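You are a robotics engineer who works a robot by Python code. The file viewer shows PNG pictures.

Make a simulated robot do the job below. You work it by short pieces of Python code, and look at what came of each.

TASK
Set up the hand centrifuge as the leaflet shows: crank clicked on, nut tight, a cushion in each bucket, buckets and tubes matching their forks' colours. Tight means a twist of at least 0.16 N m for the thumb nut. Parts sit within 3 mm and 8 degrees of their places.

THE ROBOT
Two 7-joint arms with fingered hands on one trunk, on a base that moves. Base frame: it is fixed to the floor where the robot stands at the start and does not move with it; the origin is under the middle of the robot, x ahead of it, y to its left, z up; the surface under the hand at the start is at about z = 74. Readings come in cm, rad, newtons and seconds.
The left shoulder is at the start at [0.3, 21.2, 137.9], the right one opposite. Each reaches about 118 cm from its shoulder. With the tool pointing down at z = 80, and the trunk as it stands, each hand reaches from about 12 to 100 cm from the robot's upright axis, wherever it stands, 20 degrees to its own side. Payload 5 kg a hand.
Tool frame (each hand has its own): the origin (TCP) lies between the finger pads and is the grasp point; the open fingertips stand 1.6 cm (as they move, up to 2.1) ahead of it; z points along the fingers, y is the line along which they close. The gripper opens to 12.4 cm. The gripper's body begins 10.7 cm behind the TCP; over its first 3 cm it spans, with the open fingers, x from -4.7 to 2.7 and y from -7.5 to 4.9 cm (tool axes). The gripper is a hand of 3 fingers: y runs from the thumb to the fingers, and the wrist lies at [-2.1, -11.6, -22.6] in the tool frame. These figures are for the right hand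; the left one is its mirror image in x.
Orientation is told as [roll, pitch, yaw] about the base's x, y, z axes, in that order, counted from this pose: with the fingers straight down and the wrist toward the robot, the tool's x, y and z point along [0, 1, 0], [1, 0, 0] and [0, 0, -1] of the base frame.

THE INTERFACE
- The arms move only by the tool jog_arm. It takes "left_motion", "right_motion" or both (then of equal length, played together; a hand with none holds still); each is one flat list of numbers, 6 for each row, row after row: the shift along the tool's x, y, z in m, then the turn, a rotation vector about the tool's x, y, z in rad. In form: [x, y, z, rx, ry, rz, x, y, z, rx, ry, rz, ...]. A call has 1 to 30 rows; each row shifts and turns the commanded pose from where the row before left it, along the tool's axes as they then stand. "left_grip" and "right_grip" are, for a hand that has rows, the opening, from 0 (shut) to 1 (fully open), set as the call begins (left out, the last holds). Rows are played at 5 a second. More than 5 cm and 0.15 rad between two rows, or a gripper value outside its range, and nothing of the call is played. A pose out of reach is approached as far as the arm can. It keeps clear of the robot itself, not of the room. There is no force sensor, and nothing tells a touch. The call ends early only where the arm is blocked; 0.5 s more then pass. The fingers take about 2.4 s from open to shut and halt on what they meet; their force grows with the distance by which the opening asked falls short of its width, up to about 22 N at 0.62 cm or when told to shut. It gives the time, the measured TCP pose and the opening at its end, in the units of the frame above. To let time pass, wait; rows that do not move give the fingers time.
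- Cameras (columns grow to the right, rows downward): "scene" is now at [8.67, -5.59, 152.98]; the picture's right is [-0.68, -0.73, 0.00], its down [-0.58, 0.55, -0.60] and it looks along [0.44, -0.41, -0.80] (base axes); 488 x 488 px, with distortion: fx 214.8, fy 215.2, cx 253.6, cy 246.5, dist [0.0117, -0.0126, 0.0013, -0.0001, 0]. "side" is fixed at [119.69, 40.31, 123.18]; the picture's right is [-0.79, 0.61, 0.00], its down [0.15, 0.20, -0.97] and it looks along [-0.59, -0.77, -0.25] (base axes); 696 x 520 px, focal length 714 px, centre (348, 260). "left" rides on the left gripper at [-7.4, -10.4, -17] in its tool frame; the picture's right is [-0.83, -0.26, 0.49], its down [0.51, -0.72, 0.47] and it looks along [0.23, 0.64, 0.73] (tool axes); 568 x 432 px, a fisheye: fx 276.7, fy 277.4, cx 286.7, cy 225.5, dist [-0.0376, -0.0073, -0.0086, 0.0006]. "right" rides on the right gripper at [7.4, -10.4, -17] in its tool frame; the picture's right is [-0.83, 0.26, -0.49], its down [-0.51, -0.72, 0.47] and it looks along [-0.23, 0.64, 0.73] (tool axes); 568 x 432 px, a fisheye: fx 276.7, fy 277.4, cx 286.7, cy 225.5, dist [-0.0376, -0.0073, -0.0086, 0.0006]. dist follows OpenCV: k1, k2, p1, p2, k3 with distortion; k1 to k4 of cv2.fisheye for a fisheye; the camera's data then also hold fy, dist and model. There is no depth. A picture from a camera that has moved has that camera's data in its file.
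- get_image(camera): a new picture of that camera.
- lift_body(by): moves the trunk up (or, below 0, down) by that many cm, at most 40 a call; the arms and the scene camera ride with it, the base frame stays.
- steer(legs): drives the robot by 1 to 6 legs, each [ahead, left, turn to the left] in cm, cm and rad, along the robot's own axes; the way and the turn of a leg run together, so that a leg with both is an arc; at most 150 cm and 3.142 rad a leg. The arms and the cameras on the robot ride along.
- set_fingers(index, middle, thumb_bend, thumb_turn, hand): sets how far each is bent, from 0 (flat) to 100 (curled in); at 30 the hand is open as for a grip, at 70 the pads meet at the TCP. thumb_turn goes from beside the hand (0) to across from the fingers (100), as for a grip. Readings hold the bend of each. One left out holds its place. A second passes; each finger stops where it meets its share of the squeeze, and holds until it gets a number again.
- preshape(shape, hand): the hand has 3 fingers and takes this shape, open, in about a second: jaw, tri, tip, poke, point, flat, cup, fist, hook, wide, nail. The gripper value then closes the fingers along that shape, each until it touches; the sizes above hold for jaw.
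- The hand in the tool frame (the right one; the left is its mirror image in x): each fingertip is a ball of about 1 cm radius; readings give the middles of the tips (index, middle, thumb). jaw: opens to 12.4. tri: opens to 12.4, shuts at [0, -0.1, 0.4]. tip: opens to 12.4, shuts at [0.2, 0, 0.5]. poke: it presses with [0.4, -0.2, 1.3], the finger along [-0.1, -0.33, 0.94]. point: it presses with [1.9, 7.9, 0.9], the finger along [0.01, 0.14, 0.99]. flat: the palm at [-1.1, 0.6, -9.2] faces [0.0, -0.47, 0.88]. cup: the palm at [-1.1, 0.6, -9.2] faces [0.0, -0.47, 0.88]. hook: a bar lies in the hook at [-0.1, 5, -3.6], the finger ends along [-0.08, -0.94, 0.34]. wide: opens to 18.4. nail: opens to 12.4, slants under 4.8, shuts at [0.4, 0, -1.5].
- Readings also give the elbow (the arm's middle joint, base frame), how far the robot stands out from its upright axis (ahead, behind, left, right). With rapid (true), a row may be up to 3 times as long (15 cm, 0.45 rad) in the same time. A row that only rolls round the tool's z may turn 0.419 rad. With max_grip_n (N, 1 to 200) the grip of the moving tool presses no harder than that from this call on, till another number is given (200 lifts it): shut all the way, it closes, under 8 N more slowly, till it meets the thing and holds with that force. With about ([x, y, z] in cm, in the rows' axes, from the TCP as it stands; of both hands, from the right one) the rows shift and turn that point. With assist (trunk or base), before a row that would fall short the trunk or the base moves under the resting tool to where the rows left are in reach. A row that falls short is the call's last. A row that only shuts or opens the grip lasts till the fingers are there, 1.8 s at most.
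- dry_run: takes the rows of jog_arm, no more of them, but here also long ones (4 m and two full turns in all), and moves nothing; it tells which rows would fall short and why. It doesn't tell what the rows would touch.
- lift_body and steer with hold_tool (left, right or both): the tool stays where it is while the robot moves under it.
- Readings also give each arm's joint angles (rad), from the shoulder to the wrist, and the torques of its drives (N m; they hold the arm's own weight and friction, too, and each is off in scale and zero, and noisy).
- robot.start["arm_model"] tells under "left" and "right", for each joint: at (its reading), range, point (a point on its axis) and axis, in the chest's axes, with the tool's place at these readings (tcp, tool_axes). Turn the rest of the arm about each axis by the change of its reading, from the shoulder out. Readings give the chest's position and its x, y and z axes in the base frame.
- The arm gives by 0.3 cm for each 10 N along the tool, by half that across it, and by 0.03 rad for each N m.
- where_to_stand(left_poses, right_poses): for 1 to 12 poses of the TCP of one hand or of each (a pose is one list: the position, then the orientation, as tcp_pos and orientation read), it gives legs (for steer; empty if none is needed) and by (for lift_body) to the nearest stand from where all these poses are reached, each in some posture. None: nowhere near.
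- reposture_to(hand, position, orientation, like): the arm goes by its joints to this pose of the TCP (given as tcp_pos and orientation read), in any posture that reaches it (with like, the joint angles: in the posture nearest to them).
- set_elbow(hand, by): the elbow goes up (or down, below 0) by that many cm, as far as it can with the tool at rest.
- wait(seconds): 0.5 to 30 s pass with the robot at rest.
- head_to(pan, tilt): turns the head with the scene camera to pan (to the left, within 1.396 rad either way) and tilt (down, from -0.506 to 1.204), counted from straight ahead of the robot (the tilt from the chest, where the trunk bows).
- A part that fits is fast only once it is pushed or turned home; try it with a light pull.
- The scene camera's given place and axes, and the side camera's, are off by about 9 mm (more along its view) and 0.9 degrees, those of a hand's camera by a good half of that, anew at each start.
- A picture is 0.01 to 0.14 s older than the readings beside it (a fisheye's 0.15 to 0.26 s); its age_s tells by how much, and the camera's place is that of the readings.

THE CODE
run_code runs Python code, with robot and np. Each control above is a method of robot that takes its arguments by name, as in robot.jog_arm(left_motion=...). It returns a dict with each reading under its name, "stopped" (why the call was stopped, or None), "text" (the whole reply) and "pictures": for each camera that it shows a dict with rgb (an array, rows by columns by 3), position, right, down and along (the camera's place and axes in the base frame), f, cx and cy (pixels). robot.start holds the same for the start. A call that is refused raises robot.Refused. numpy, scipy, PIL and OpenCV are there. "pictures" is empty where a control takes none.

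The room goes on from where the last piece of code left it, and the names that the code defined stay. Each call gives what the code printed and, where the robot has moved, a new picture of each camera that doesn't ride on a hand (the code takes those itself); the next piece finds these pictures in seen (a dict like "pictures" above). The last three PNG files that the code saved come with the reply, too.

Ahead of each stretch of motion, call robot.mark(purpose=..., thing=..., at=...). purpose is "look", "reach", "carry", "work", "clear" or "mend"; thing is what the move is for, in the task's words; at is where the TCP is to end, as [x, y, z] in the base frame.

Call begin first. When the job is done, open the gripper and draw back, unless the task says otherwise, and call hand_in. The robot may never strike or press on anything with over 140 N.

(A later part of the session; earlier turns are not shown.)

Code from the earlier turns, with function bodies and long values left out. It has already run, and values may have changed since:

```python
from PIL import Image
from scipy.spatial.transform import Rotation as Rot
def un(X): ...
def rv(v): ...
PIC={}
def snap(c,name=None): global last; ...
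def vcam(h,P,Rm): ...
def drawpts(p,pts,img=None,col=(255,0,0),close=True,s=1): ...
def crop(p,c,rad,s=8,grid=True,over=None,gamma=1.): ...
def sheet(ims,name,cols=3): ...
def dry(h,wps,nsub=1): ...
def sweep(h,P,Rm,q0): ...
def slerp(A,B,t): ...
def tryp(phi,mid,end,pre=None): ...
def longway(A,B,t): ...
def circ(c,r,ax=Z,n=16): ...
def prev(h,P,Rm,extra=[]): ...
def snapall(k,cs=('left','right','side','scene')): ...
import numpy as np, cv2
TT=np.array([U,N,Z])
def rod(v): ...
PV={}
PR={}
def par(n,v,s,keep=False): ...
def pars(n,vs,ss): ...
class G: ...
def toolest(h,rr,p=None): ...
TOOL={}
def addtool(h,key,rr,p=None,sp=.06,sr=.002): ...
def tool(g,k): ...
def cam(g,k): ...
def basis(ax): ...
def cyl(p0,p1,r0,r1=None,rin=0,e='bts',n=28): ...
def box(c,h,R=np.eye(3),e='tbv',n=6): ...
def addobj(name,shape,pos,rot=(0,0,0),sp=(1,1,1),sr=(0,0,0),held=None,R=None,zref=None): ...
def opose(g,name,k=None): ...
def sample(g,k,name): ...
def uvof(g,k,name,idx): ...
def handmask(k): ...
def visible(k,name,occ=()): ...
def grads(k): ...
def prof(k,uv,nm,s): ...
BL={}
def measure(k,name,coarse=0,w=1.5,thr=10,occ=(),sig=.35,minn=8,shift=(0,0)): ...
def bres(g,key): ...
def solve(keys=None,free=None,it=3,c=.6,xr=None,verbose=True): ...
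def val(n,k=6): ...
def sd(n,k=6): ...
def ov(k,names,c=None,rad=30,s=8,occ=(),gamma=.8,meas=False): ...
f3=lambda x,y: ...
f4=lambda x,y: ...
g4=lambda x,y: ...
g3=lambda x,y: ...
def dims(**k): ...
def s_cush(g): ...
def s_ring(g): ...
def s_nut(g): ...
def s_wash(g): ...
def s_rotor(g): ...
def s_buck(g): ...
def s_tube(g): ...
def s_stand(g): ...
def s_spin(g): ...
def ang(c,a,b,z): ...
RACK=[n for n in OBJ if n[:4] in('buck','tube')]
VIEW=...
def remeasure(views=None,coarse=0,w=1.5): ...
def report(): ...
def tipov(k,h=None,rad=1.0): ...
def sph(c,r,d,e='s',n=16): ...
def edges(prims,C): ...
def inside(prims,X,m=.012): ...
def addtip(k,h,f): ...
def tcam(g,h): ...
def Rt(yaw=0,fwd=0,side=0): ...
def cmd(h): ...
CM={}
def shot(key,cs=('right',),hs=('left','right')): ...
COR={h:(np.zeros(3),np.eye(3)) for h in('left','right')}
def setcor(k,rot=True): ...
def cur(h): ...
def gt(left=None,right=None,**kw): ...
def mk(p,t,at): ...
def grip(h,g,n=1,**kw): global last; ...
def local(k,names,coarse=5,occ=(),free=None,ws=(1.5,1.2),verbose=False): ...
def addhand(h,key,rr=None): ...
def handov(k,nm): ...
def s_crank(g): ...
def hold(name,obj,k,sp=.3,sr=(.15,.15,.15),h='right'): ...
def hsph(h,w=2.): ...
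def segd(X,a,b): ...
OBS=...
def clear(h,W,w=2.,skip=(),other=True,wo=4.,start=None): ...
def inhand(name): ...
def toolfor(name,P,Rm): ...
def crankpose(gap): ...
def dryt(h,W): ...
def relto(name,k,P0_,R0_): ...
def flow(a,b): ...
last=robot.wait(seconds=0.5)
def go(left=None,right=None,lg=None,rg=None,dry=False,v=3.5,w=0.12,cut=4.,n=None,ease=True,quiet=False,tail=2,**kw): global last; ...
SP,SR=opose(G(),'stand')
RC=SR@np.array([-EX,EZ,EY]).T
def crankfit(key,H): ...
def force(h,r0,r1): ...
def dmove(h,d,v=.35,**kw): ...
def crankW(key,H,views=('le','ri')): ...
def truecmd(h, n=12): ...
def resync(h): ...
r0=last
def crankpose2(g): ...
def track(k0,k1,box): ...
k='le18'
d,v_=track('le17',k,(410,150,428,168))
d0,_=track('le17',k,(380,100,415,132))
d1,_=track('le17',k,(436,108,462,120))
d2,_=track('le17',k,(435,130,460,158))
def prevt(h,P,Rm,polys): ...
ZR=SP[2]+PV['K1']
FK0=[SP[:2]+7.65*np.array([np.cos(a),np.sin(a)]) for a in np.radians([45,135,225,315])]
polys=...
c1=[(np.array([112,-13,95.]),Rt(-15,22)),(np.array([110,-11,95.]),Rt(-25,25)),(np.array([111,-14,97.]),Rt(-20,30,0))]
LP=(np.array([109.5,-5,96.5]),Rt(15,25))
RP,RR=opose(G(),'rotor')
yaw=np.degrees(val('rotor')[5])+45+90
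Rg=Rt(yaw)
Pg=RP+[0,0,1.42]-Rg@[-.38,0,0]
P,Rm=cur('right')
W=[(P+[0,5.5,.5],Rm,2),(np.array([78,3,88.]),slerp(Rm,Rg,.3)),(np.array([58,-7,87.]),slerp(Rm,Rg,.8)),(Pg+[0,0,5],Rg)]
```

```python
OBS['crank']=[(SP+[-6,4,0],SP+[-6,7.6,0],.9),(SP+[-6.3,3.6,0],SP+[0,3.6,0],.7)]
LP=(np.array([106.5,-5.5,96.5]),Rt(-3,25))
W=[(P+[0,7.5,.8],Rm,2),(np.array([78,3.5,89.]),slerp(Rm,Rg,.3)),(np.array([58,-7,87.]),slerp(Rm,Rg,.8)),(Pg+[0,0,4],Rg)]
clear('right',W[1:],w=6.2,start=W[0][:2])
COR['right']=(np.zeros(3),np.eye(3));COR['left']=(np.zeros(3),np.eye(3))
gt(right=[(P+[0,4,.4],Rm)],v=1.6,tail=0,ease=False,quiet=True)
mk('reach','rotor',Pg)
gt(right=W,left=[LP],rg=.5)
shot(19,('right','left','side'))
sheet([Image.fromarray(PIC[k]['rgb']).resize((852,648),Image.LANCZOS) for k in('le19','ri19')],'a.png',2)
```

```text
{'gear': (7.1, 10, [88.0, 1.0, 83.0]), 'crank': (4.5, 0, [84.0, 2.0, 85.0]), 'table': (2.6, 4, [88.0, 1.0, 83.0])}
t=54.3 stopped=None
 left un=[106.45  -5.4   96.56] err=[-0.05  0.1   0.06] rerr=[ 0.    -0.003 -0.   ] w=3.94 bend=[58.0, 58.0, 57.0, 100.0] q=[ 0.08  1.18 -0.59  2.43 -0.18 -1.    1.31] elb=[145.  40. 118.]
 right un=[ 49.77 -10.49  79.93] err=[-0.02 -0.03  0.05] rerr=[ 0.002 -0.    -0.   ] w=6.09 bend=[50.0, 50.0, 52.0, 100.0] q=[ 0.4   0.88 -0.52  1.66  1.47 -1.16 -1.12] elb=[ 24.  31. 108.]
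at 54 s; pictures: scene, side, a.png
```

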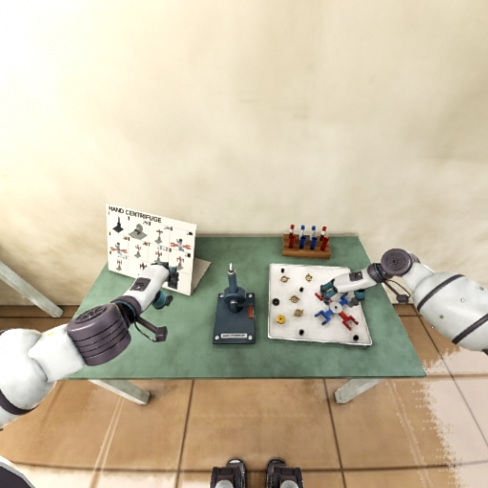

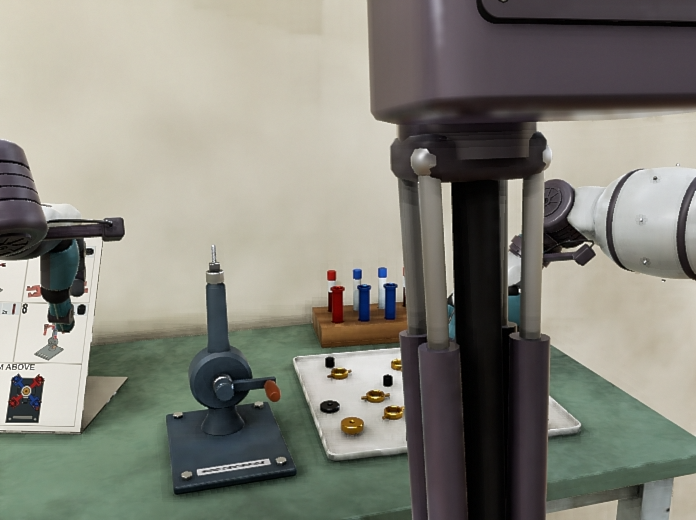

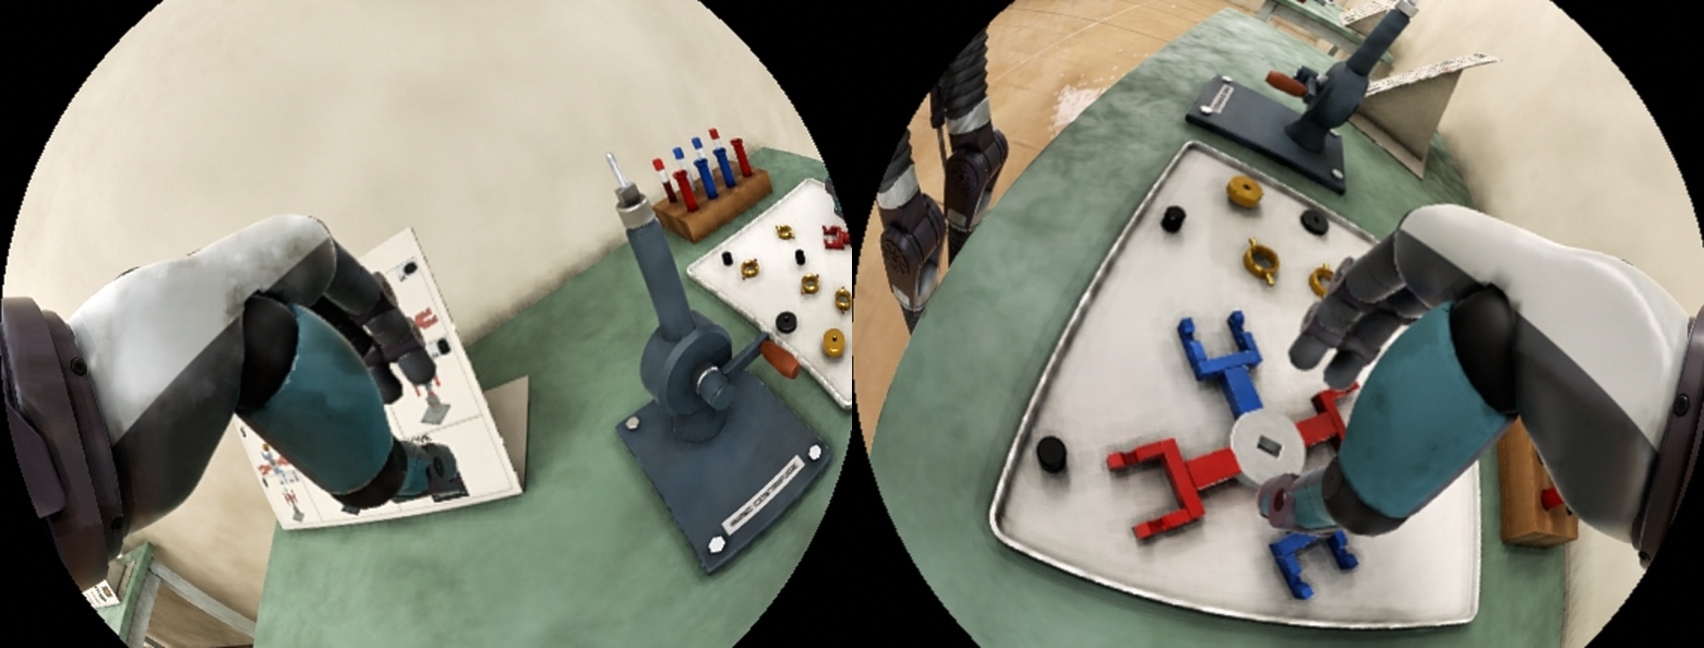

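```python
def shot(key,cs=('right',),hs=('left','right')):
    key=str(key)
    for c in cs: snap(c,c[:2]+key)
    for h in hs:
        addtool(h,key,last,PIC.get(h[:2]+key),.06,.0025);CM[h[:2]+key]=cmd(h)
for k in TOOL:
    if k[2:] in('10','11','12','13','14','16','19'):
        for i in(3,4,5): PR['T%s.%d'%(k,i)]=(0,.0025)
for kk in [k for k in BL if k[0][2:] in('8','11','12','13','16') or(k[0][:2]=='le' and k[0][2:] in('10','14'))]: BL.pop(kk)
H=addhand('right',19)
VIEW['ri19']=['rotor','cush2','cush3','nut','wash','ring3','stand'];VIEW['le19']=['stand','cush0','cush1','ring0','ring1','ring2','wash','crankW']+RACK
local('ri19',VIEW['ri19'],occ=[H,'crankW']);local('le19',VIEW['le19'],occ=['crankW']);print(val('Tri19'),val('Tle19'))
for k in('ri19','si19'): measure(k,'crankW',w=2,occ=['stand'])
solve(it=3)
for k in('ri19','le19'):
    for n in VIEW[k]: measure(k,n,w=1.2,occ=[H,'crankW']+(RACK if n in RACK else []))
solve(it=3)
for n in['Mleft','Mright','Mside','stand','rotor','Tri19','Tle19']: print(n,val(n),sd(n))
SP,SR=opose(G(),'stand');print(relto('crankW',None,SP+SR@[0,PV['By'],0],RC));print({n:round(PV[n],3) for n in PV if '.' not in n and n[0] in'RKQTz'})
sheet([ov('ri19','rotor',(215,245),40,8,occ=[H]),ov('ri19','rotor',(205,322),40,8,occ=[H]),ov('ri19','rotor',(280,300),40,8,occ=[H]),ov('le19','stand',(420,130),40,8),crop(PIC['ri19'],(305,372),40,8,gamma=.7),ov('ri19',['ring3','nut','wash'],(283,150),40,8)],'a.png')
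```

```text
[ 0.018 -0.137 -0.02  -0.001 -0.003  0.002] [-0.066 -0.036 -0.125  0.001  0.001 -0.001]
n 21213 med 0.237 rms 0.459
n 21223 med 0.236 rms 0.459
Mleft [-0.037 -0.612 -0.156  0.001  0.005  0.007] [0.05  0.049 0.062 0.001 0.002 0.001]
Mright [ 0.186  0.052  0.955  0.003 -0.     0.01 ] [0.036 0.041 0.052 0.001 0.001 0.001]
Mside [ 0.182 -0.364 -0.666 -0.002 -0.002  0.002] [0.109 0.213 0.106 0.001 0.001 0.   ]
stand [ 88.654 -11.425  82.501   0.      0.      0.007] [0.033 0.042 0.041 0.    0.    0.001]
rotor [ 49.693 -10.788   0.      0.      0.     -0.989] [0.031 0.038 0.    0.    0.    0.001]
Tri19 [ 0.015 -0.069 -0.028 -0.    -0.003  0.002] [0.044 0.045 0.036 0.001 0.001 0.001]
Tle19 [-0.053  0.001 -0.097  0.001  0.001 -0.001] [0.037 0.044 0.039 0.001 0.001 0.001]
(array([-0.002,  0.113,  0.104]), array([-0.001, -0.007, -0.034]))
{'zt': np.float64(74.477), 'Rr': np.float64(2.4), 'Rh': np.float64(1.137), 'Rhx': np.float64(0.421), 'Rhy': np.float64(0.706), 'Raw': np.float64(0.78), 'Rb0': np.float64(5.232), 'Rb1': np.float64(6.081), 'Rpi': np.float64(1.533), 'Rpo': np.float64(2.179), 'Rn': np.float64(7.697), 'Rnw': np.float64(0.439), 'Re': np.float64(8.991), 'Rnd': np.float64(0.5), 'Rah': np.float64(1.096), 'Rha': 0.785, 'Kr': np.float64(1.179), 'K0': np.float64(13.563), 'K1': np.float64(15.044), 'Qx': np.float64(0.67), 'Qy': np.float64(0.381), 'Q1': np.float64(16.008), 'Tr': np.float64(0.233), 'T1': np.float64(18.307), 'Qa': np.float64(0.014), 'zb': np.float64(84.485), 'ztb': np.float64(85.914)}
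at 54 s; pictures: a.png
```

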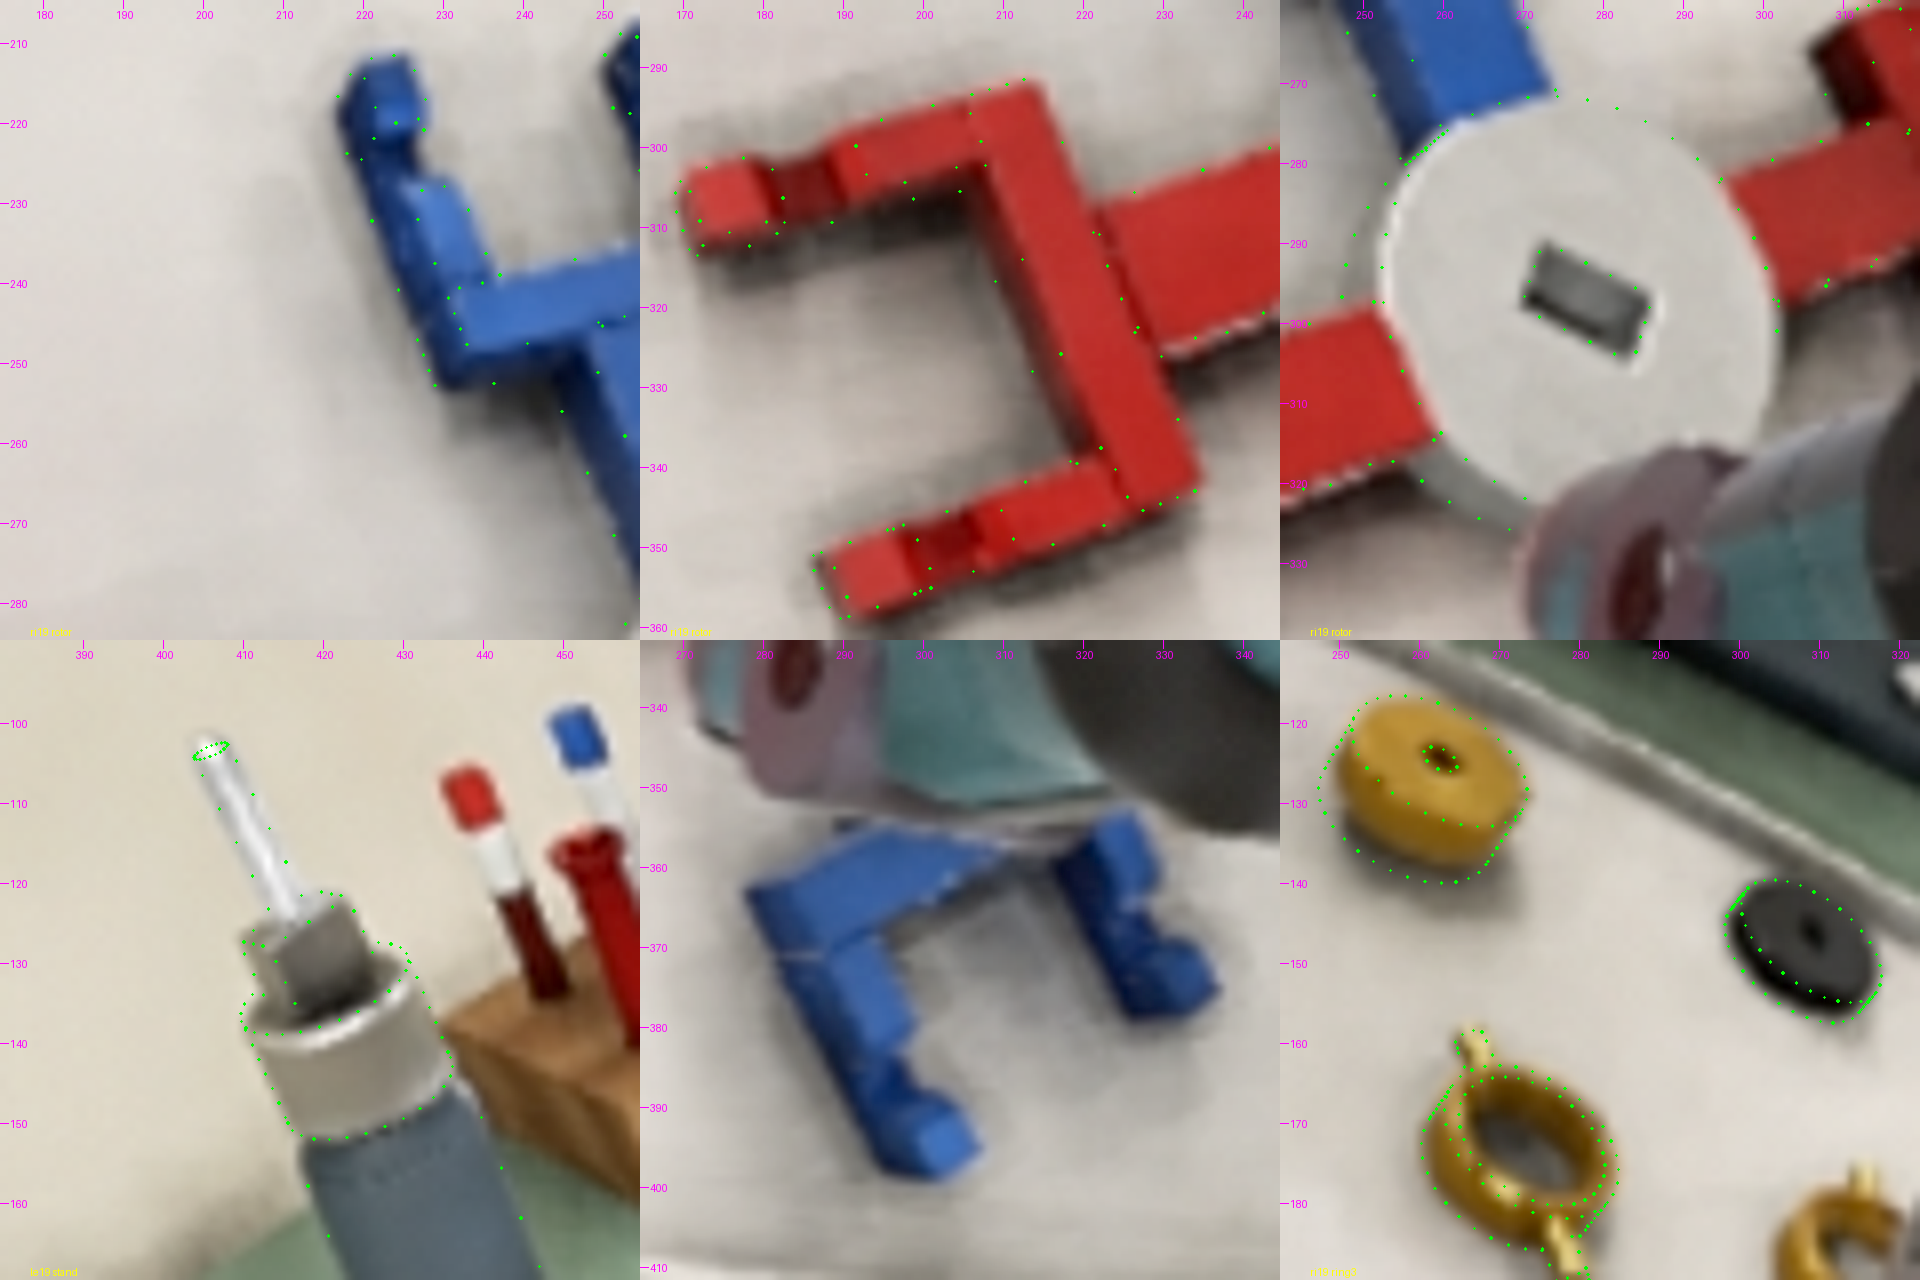

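```python
setcor('ri19',rot=False)
RP,RR=opose(G(),'rotor');Rg=Rt(np.degrees(val('rotor')[5])+135);Pg=RP+[0,0,1.42]-Rg@[-.4,0,0]
r0=last
gt(right=[(Pg+[0,0,1.5],Rg),(Pg,Rg)],v=1.2,cut=1,tail=1);force('right',r0,last)
shot(20);H=addhand('right',20);local('ri20',VIEW['ri19'],occ=[H,'crankW']);P,Rm=tool(G(),'ri20');print(Rm.T@(RP-P),last['right_fingertips'])
sheet([crop(PIC['ri20'],(280,280),100,5,over=tipov('ri20'),gamma=.7)],'a.png')
```

```text
cor right [ 0.003 -0.136 -0.038] [ 0.003 -0.003  0.002]
t=55.8 stopped=None
 right un=[ 49.79 -10.35  75.97] err=[ 0.02 -0.09  0.04] rerr=[ 0.001 -0.     0.002] w=6.09 bend=[50.0, 50.0, 52.0, 100.0] q=[ 0.38  0.84 -0.54  1.6   1.46 -1.13 -1.17] elb=[ 25.  31. 107.] 
F by hand [ 0.5  0.5 -2.2] dtau [-1.27 -0.57 -1.38 -0.32 -0.16 -0.19  0.04]
[-0.392 -0.016  1.471] [[0.88, 4.06, 0.35], [-1.58, 4.11, 0.46], [0.01, -4.16, 0.32]]
at 56 s; pictures: scene, side, a.png
```

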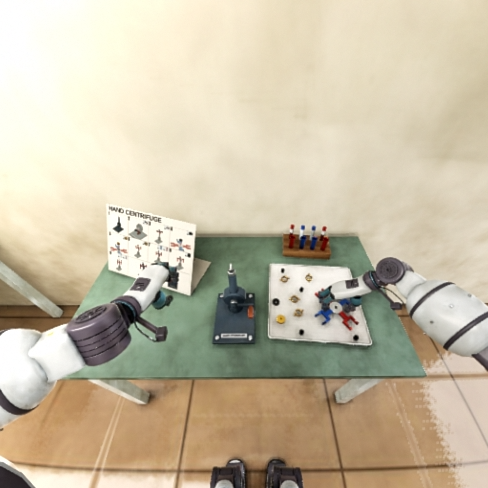

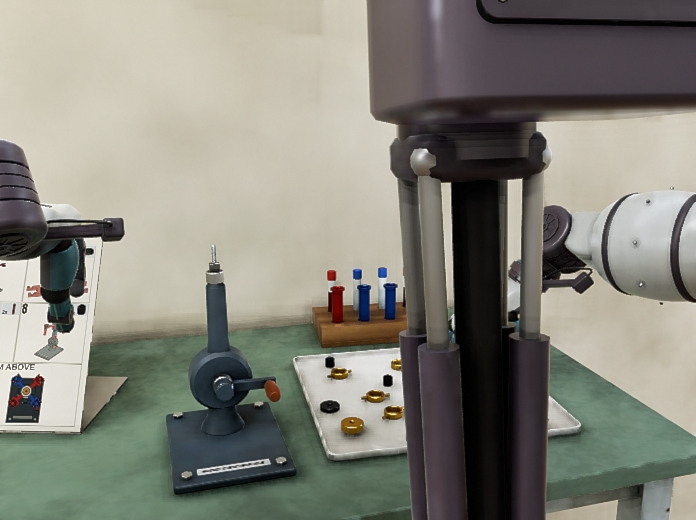

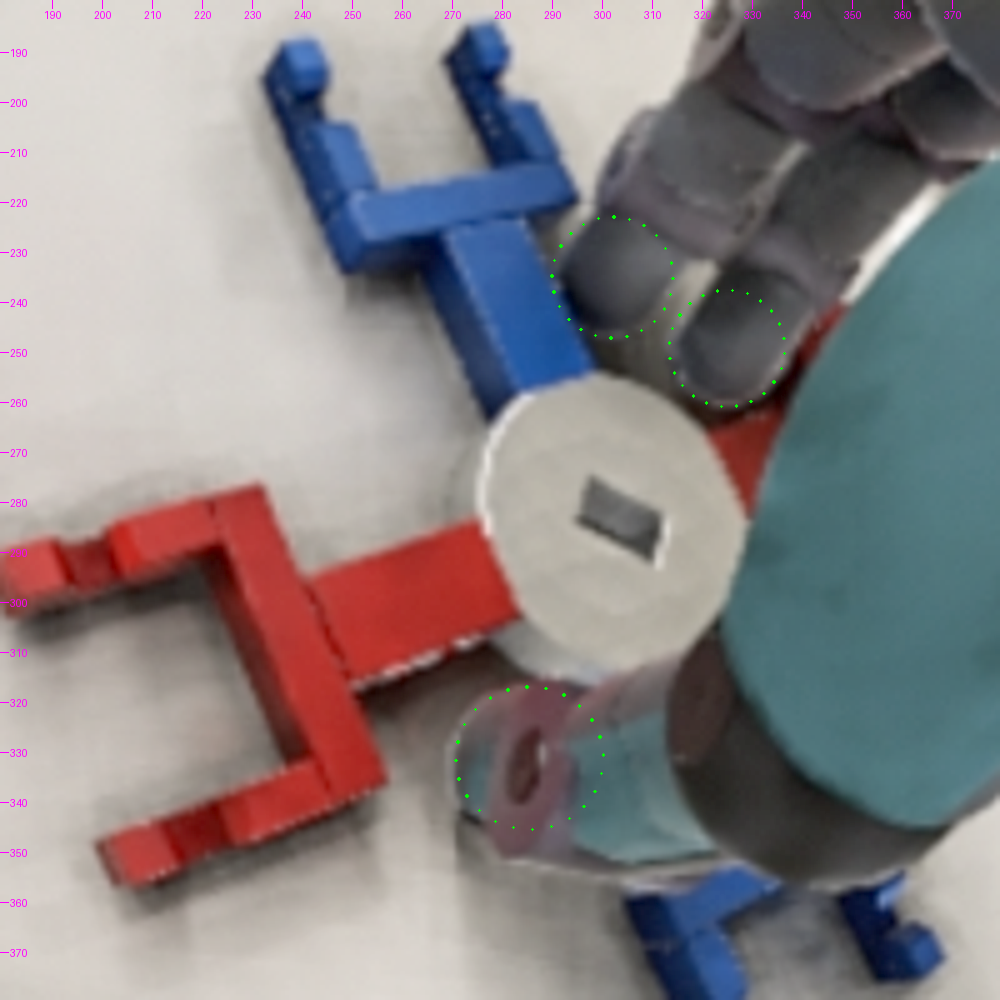

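```python
P,Rm=cur('right');gt(right=[(P+[0,0,-.1],Rm)],n=1,tail=0,quiet=True)
grip('right',0,max_grip_n=14)
mk('carry','rotor',[88.7,-11.4,99])
P,Rm=cur('right');gt(right=[(P+[0,0,3],Rm)],v=1.2,tail=1)
shot(21);H=addhand('right',21);hold('rotorH','rotor','ri20')
def fitheld(nm,ks,occ,ws=(4,2.5,1.5,1.2),thr=8):
    for kk in [k for k in BL if k[1]==nm]: BL.pop(kk)
    for w in ws:
        for k in ks: measure(k,nm,w=w,occ=occ,thr=thr)
        solve([(k,nm) for k in ks],lambda n:n.startswith(nm+'.'),verbose=False)
    print(nm,val(nm),sd(nm),[(k,len(BL[(k,nm)]['i']),np.median(np.abs(bres(G(),(k,nm)))).round(2)) for k in ks if (k,nm) in BL])
fitheld('rotorH',['ri21'],[H])
sheet([ov('ri21','rotorH',(280,280),105,5,occ=[H])],'a.png')
```

```text
t=57.3 stopped=None
 right un=[ 49.88 -10.42  76.01] err=[ 0.11 -0.16  0.18] rerr=[ 0.002 -0.005  0.002] w=4.77 bend=[54.0, 56.0, 53.0, 100.0] q=[ 0.38  0.84 -0.54  1.6   1.46 -1.13 -1.18] elb=[ 25.  31. 107.] 
[[0.93, 3.36, 0.51], [-1.44, 3.16, 0.55], [-0.01, -3.58, 0.41]]
t=58.6 stopped=None
 right un=[ 49.78 -10.5   78.83] err=[ 0.01 -0.24 -0.  ] rerr=[-0.001  0.001  0.   ] w=4.52 bend=[57.0, 57.0, 55.0, 100.0] q=[ 0.39  0.87 -0.52  1.65  1.46 -1.15 -1.13] elb=[ 24.  31. 108.] 
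rotorH [-0.404 -0.251  1.532 -0.008  0.009 -0.006] [0.006 0.007 0.01  0.002 0.002 0.001] [('ri21', 267, np.float64(0.18))]
at 59 s; pictures: scene, side, a.png
```

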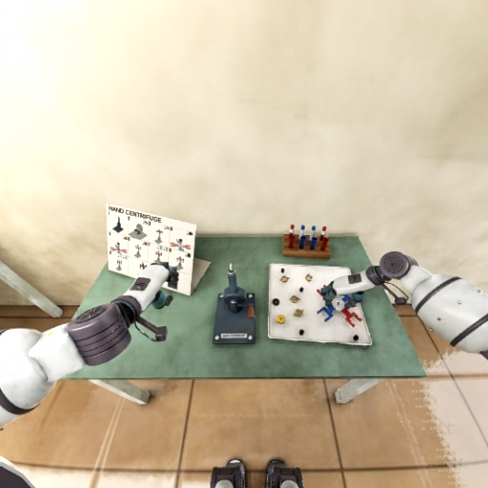

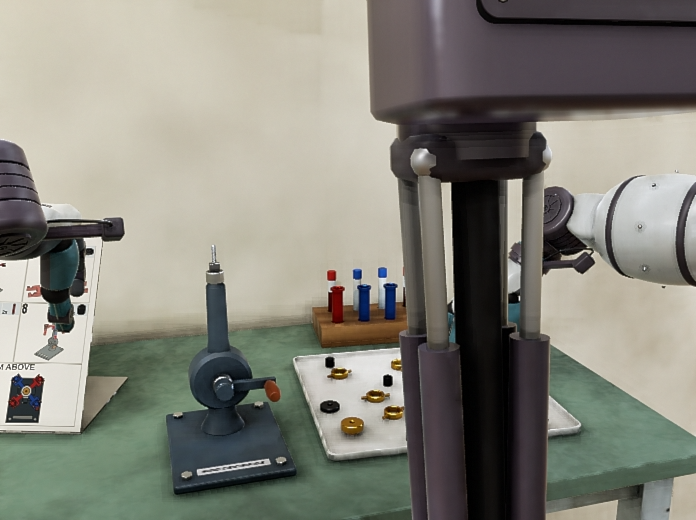

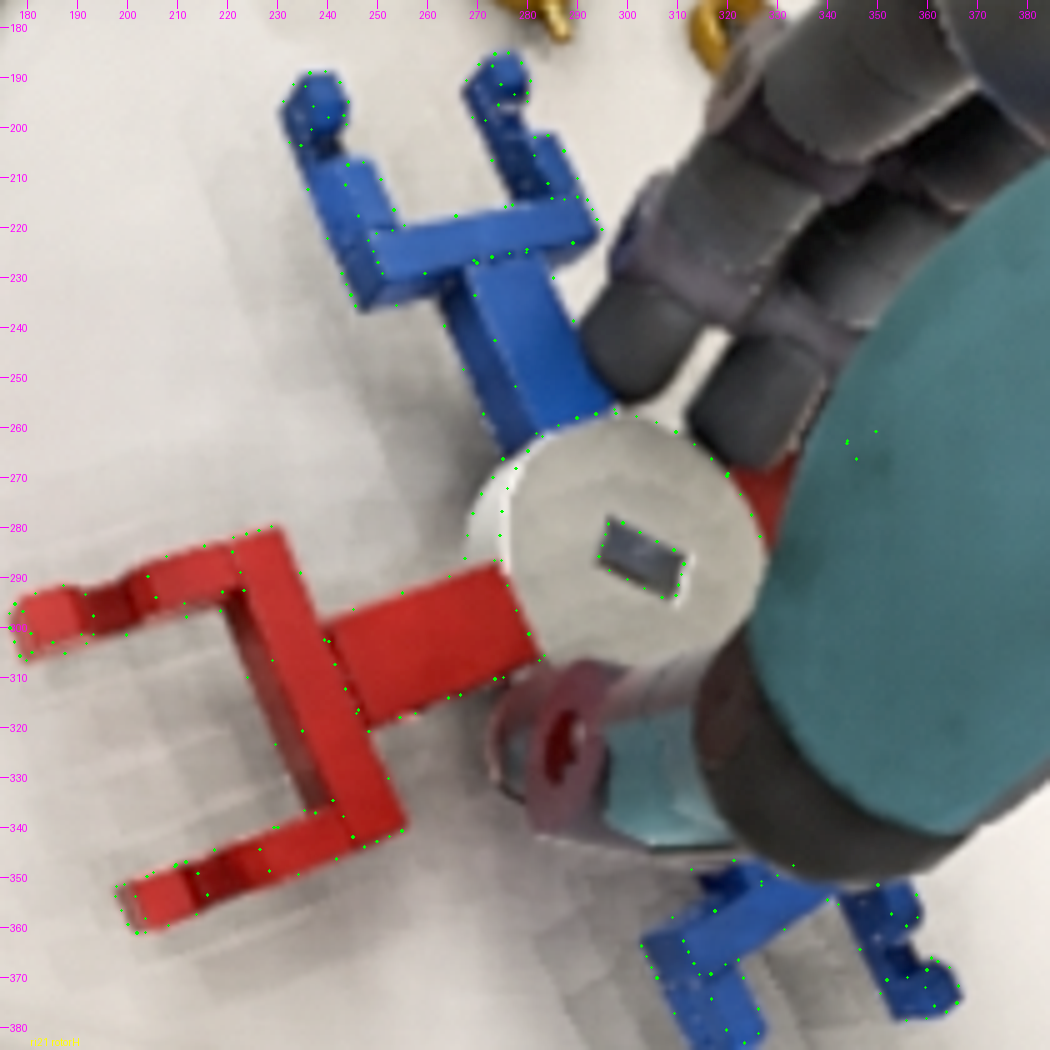

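```python
ZS=SP[2]+PV['K1'];RRt=rod([0,0,val('stand')[5]+.005-3*np.pi/4])
def rotorpose(dz): return toolfor('rotorH',np.array([SP[0],SP[1],ZS+dz]),RRt)
COR['right']=(np.array([0,-.1,0.]),np.eye(3))
P,Rm=cur('right');Pe,Re=rotorpose(3.9);print(Pe,np.degrees(Rot.from_matrix(Re@Rt(0).T).as_rotvec()))
W=[(P+[3,0,12],slerp(Rm,Re,.15),6),(np.array([68,-11,106.5]),slerp(Rm,Re,.6),8),(Pe+[0,0,3],Re,2.5),(Pe,Re)]
clear('right',W,w=5);gt(right=W,dry=True)
gt(right=W,v=3.2)
shot(22,('right','left','side'));H=addhand('right',22)
sheet([Image.fromarray(PIC[k]['rgb']).resize((852,648),Image.LANCZOS) for k in('le22','ri22')],'a.png',2)
```

```text
[ 89.071 -11.69  102.971] [0.616 0.424 0.375]
{'column': (1.2, 10, [89.0, -12.0, 103.0]), 'table': (2.9, 10, [50.0, -10.0, 79.0])}
20 every row is in reach
t=63.4 stopped=None
 right un=[ 89.1  -11.85 102.82] err=[ 0.03 -0.26 -0.15] rerr=[ 0.003 -0.004  0.005] w=4.46 bend=[57.0, 57.0, 55.0, 100.0] q=[ 0.81  0.24 -0.95  2.09  0.2  -1.91  1.01] elb=[ 51.  11. 103.]
at 63 s; pictures: scene, side, a.png
```

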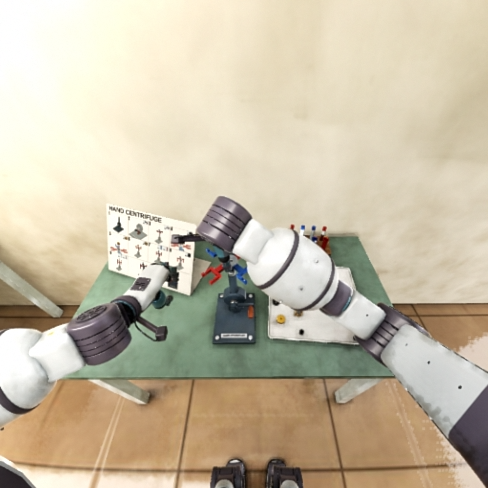

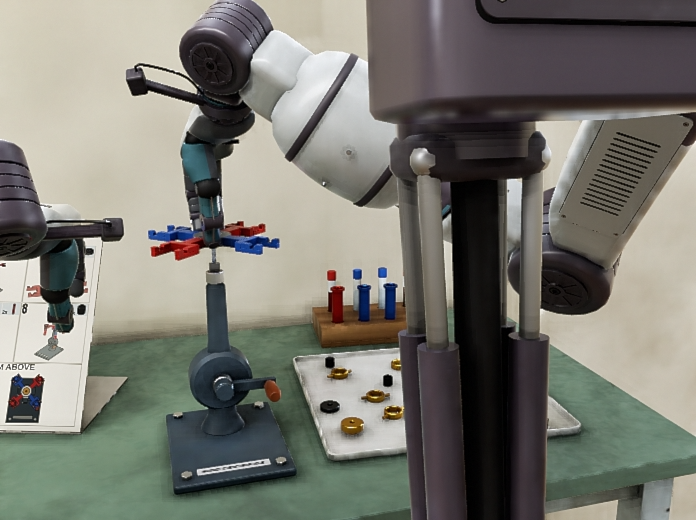

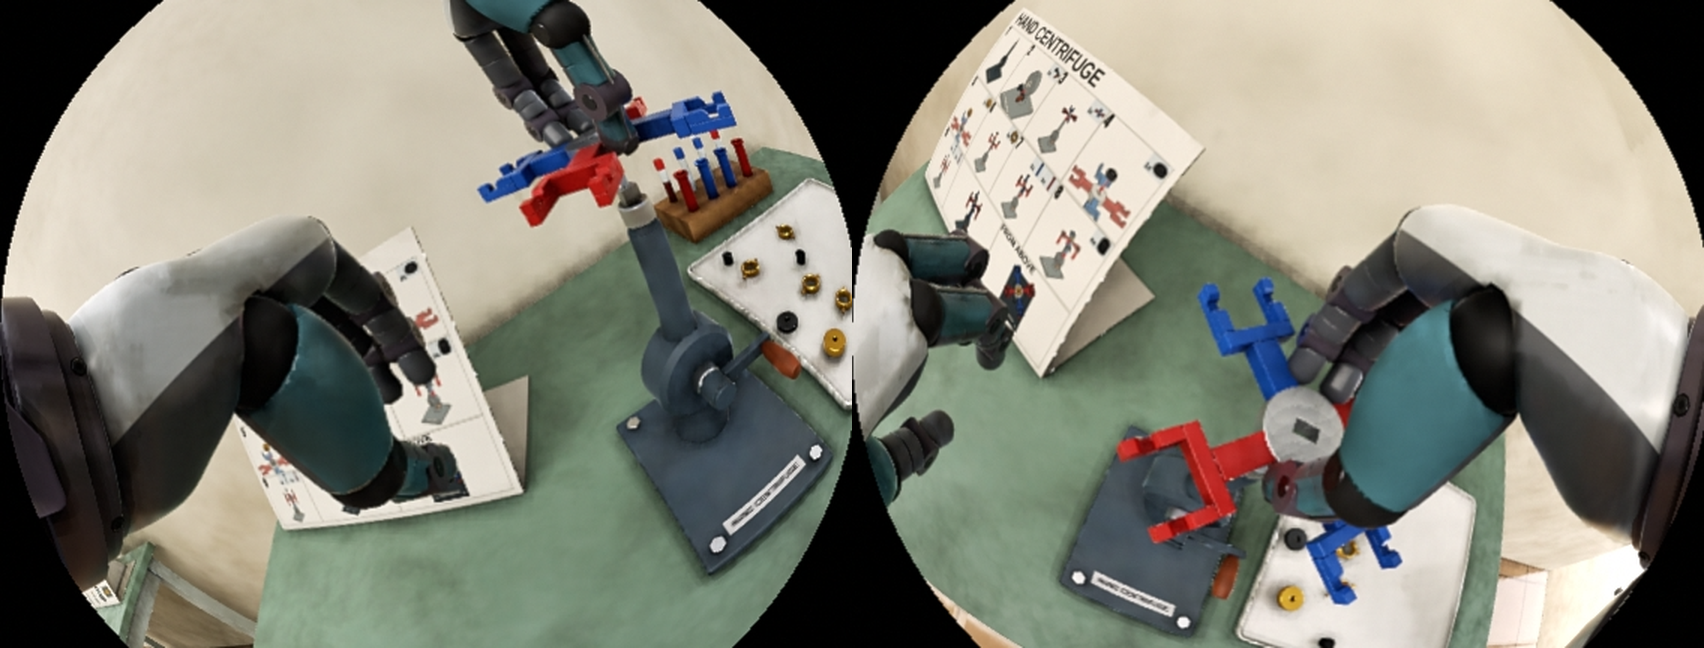

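```python
LBG=['stand','cush0','cush1','ring0','ring1','ring2','wash','nut','crankW']+RACK
def joint(key,nm,bg,occ,views=('ri','le','si'),ws=(3,2,1.2),thr=8,extra=()):
    ks=[]
    for c in('le','ri'):
        if c in views and bg.get(c): local(c+key,bg[c],coarse=3,occ=list(occ)+[nm,'crankW']);ks+=[(c+key,n) for n in bg[c]]
    for kk in [k for k in BL if k[1]==nm]: BL.pop(kk)
    ks+=[(c+key,nm) for c in views]
    for w in ws:
        for c in views: measure(c+key,nm,w=w,occ=occ,thr=thr)
        solve(ks,lambda n:n.startswith((nm+'.','Tle'+key+'.','Tri'+key+'.')+tuple(extra)),verbose=False)
    print(nm,val(nm),'T',val('Tri'+key),[(c,len(BL[(c+key,nm)]['i']),float(np.median(np.abs(bres(G(),(c+key,nm)))).round(2))) for c in views if (c+key,nm) in BL])
joint('22','rotorH',{'le':LBG,'ri':['stand','nut','cush2','wash']},[H])
print(relto('rotorH','ri22',np.array([SP[0],SP[1],ZS]),np.eye(3))[0],relto('rotorH','ri22',SP,RRt)[1])
sheet([ov('le22',['rotorH','stand'],(405,110),95,4,occ=[H]),ov('si22',['rotorH','stand'],(215,250),76,5,occ=[H]),ov('ri22',['rotorH','stand'],(240,320),127,3,occ=[H,'rotorH'])],'a.png',2)
```

```text
rotorH [-0.387 -0.249  1.559 -0.017  0.009 -0.006] T [ 0.087  0.032 -0.06  -0.     0.001 -0.001] [('ri', 263, 0.22), ('le', 282, 0.29), ('si', 351, 0.26)]
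[ 0.113 -0.053  3.743] [ 0.006 -0.002  0.003]
at 63 s; pictures: a.png
```

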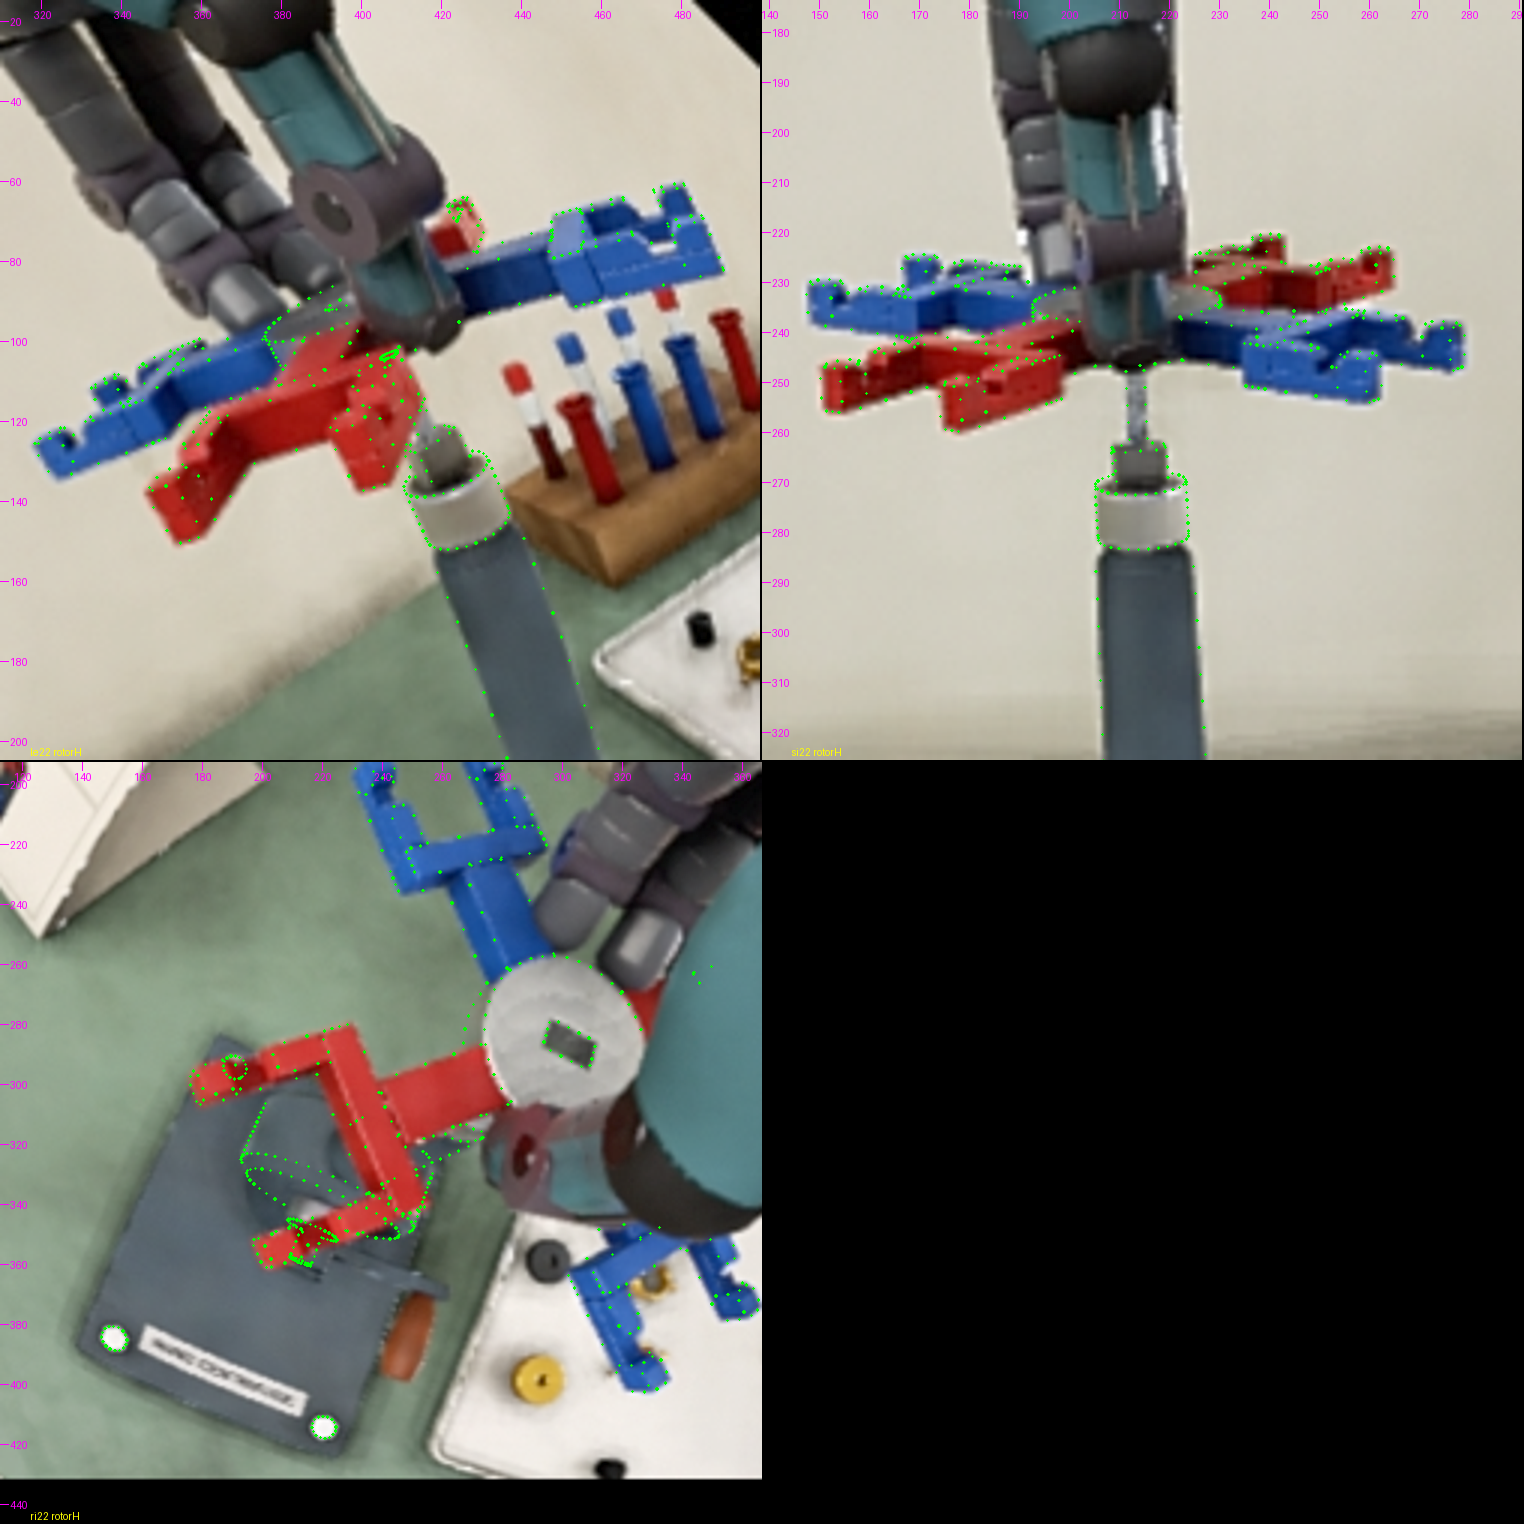

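```python
setcor('ri22');r0=last
gt(right=[rotorpose(3.4),rotorpose(1.2)],v=.7,cut=.2,ease=False)
shot(23,('right','left','side'));H=addhand('right',23)
joint('23','rotorH',{'le':LBG,'ri':['stand','nut','cush2','wash']},[H])
print(relto('rotorH','ri23',np.array([SP[0],SP[1],ZS]),np.eye(3))[0],relto('rotorH','ri23',SP,RRt)[1])
sheet([ov('ri23',['stand'],(300,280),30,10,occ=[H,'rotorH']),crop(PIC['ri23'],(300,280),30,10)],'a.png',2)
```

```text
cor right [ 0.092 -0.156 -0.13 ] [ 0.003 -0.003  0.003]
t=64.9 stopped=None
 right un=[ 89.04 -11.57 100.19] err=[ 0.08 -0.03 -0.24] rerr=[0.006 0.    0.007] w=4.46 bend=[57.0, 57.0, 55.0, 100.0] q=[ 0.78  0.25 -0.96  2.07  0.18 -1.87  1.01] elb=[ 50.  12. 102.] 
rotorH [-0.394 -0.255  1.561 -0.017  0.011 -0.006] T [ 0.046 -0.074  0.018  0.     0.002 -0.   ] [('ri', 260, 0.27), ('le', 278, 0.26), ('si', 357, 0.25)]
[-0.033  0.056  1.226] [-0.005  0.     0.003]
at 65 s; pictures: scene, side, a.png
```

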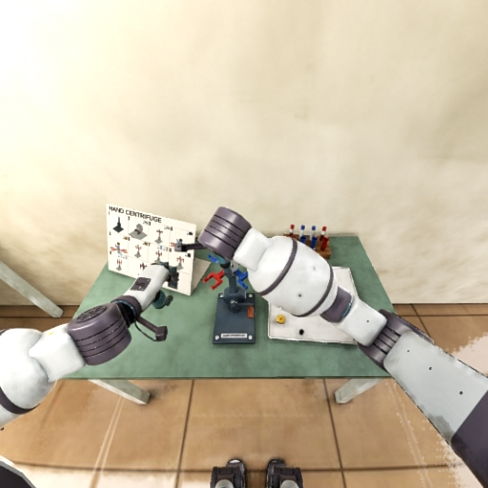

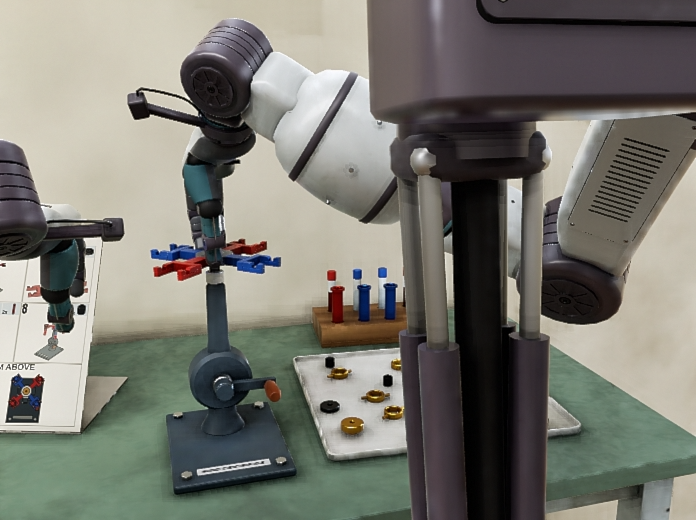

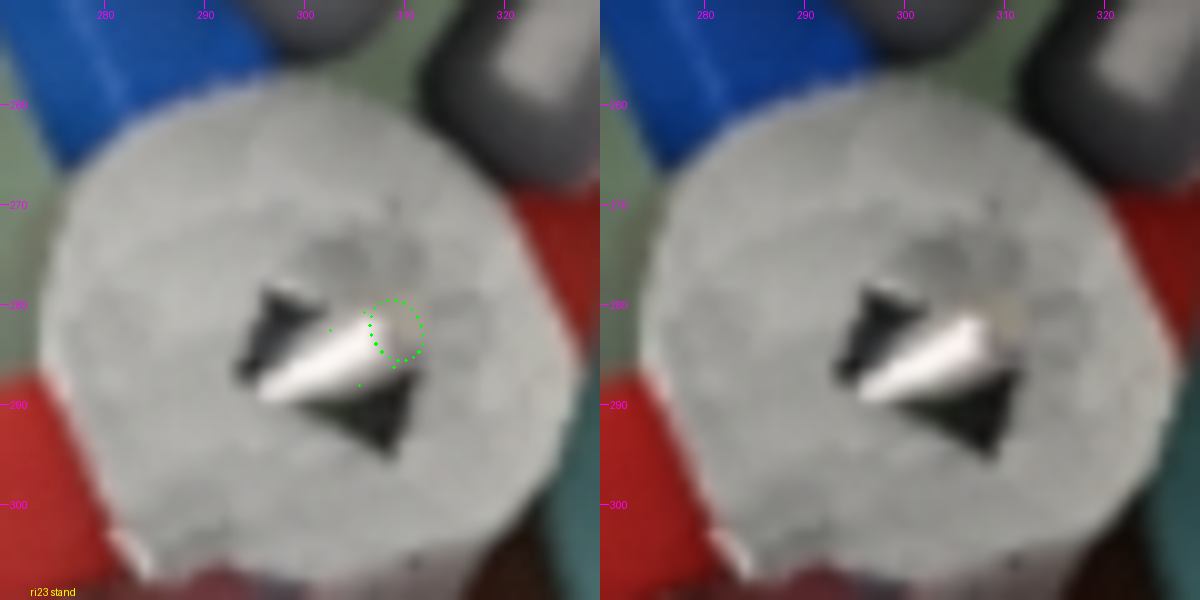

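```python
setcor('ri23');r0=last
gt(right=[rotorpose(1.1),rotorpose(-.12)],v=.35,cut=0,ease=False);force('right',r0,last)
shot(24,('right','left','side'));H=addhand('right',24)
joint('24','rotorH',{'le':LBG,'ri':['stand','nut','cush2','wash']},[H])
print(relto('rotorH','ri24',np.array([SP[0],SP[1],ZS]),np.eye(3))[0],relto('rotorH','ri24',SP,RRt)[1])
sheet([crop(PIC['ri24'],(300,280),40,8),crop(PIC['si24'],(215,265),40,8),crop(PIC['le24'],(415,130),40,8)],'a.png',3)
```

```text
cor right [ 0.075 -0.11  -0.105] [0.007 0.002 0.006]
t=66.2 stopped=None
 right un=[ 89.1  -11.77  99.15] err=[ 0.11 -0.17  0.07] rerr=[0.001 0.003 0.002] w=4.34 bend=[56.0, 56.0, 56.0, 100.0] q=[ 0.76  0.26 -0.98  2.06  0.16 -1.85  1.02] elb=[ 50.  13. 102.] 
F by hand [ 0.2 -0.2 -3.7] dtau [-2.23  1.11 -1.44 -0.75  0.18 -0.1  -0.01]
rotorH [-0.353 -0.253  1.56  -0.012  0.013  0.004] T [ 0.024  0.019 -0.026  0.001  0.001 -0.001] [('ri', 265, 0.25), ('le', 295, 0.25), ('si', 347, 0.25)]
[-0.008 -0.024  0.033] [ 0.    -0.001 -0.016]
at 66 s; pictures: scene, side, a.png
```

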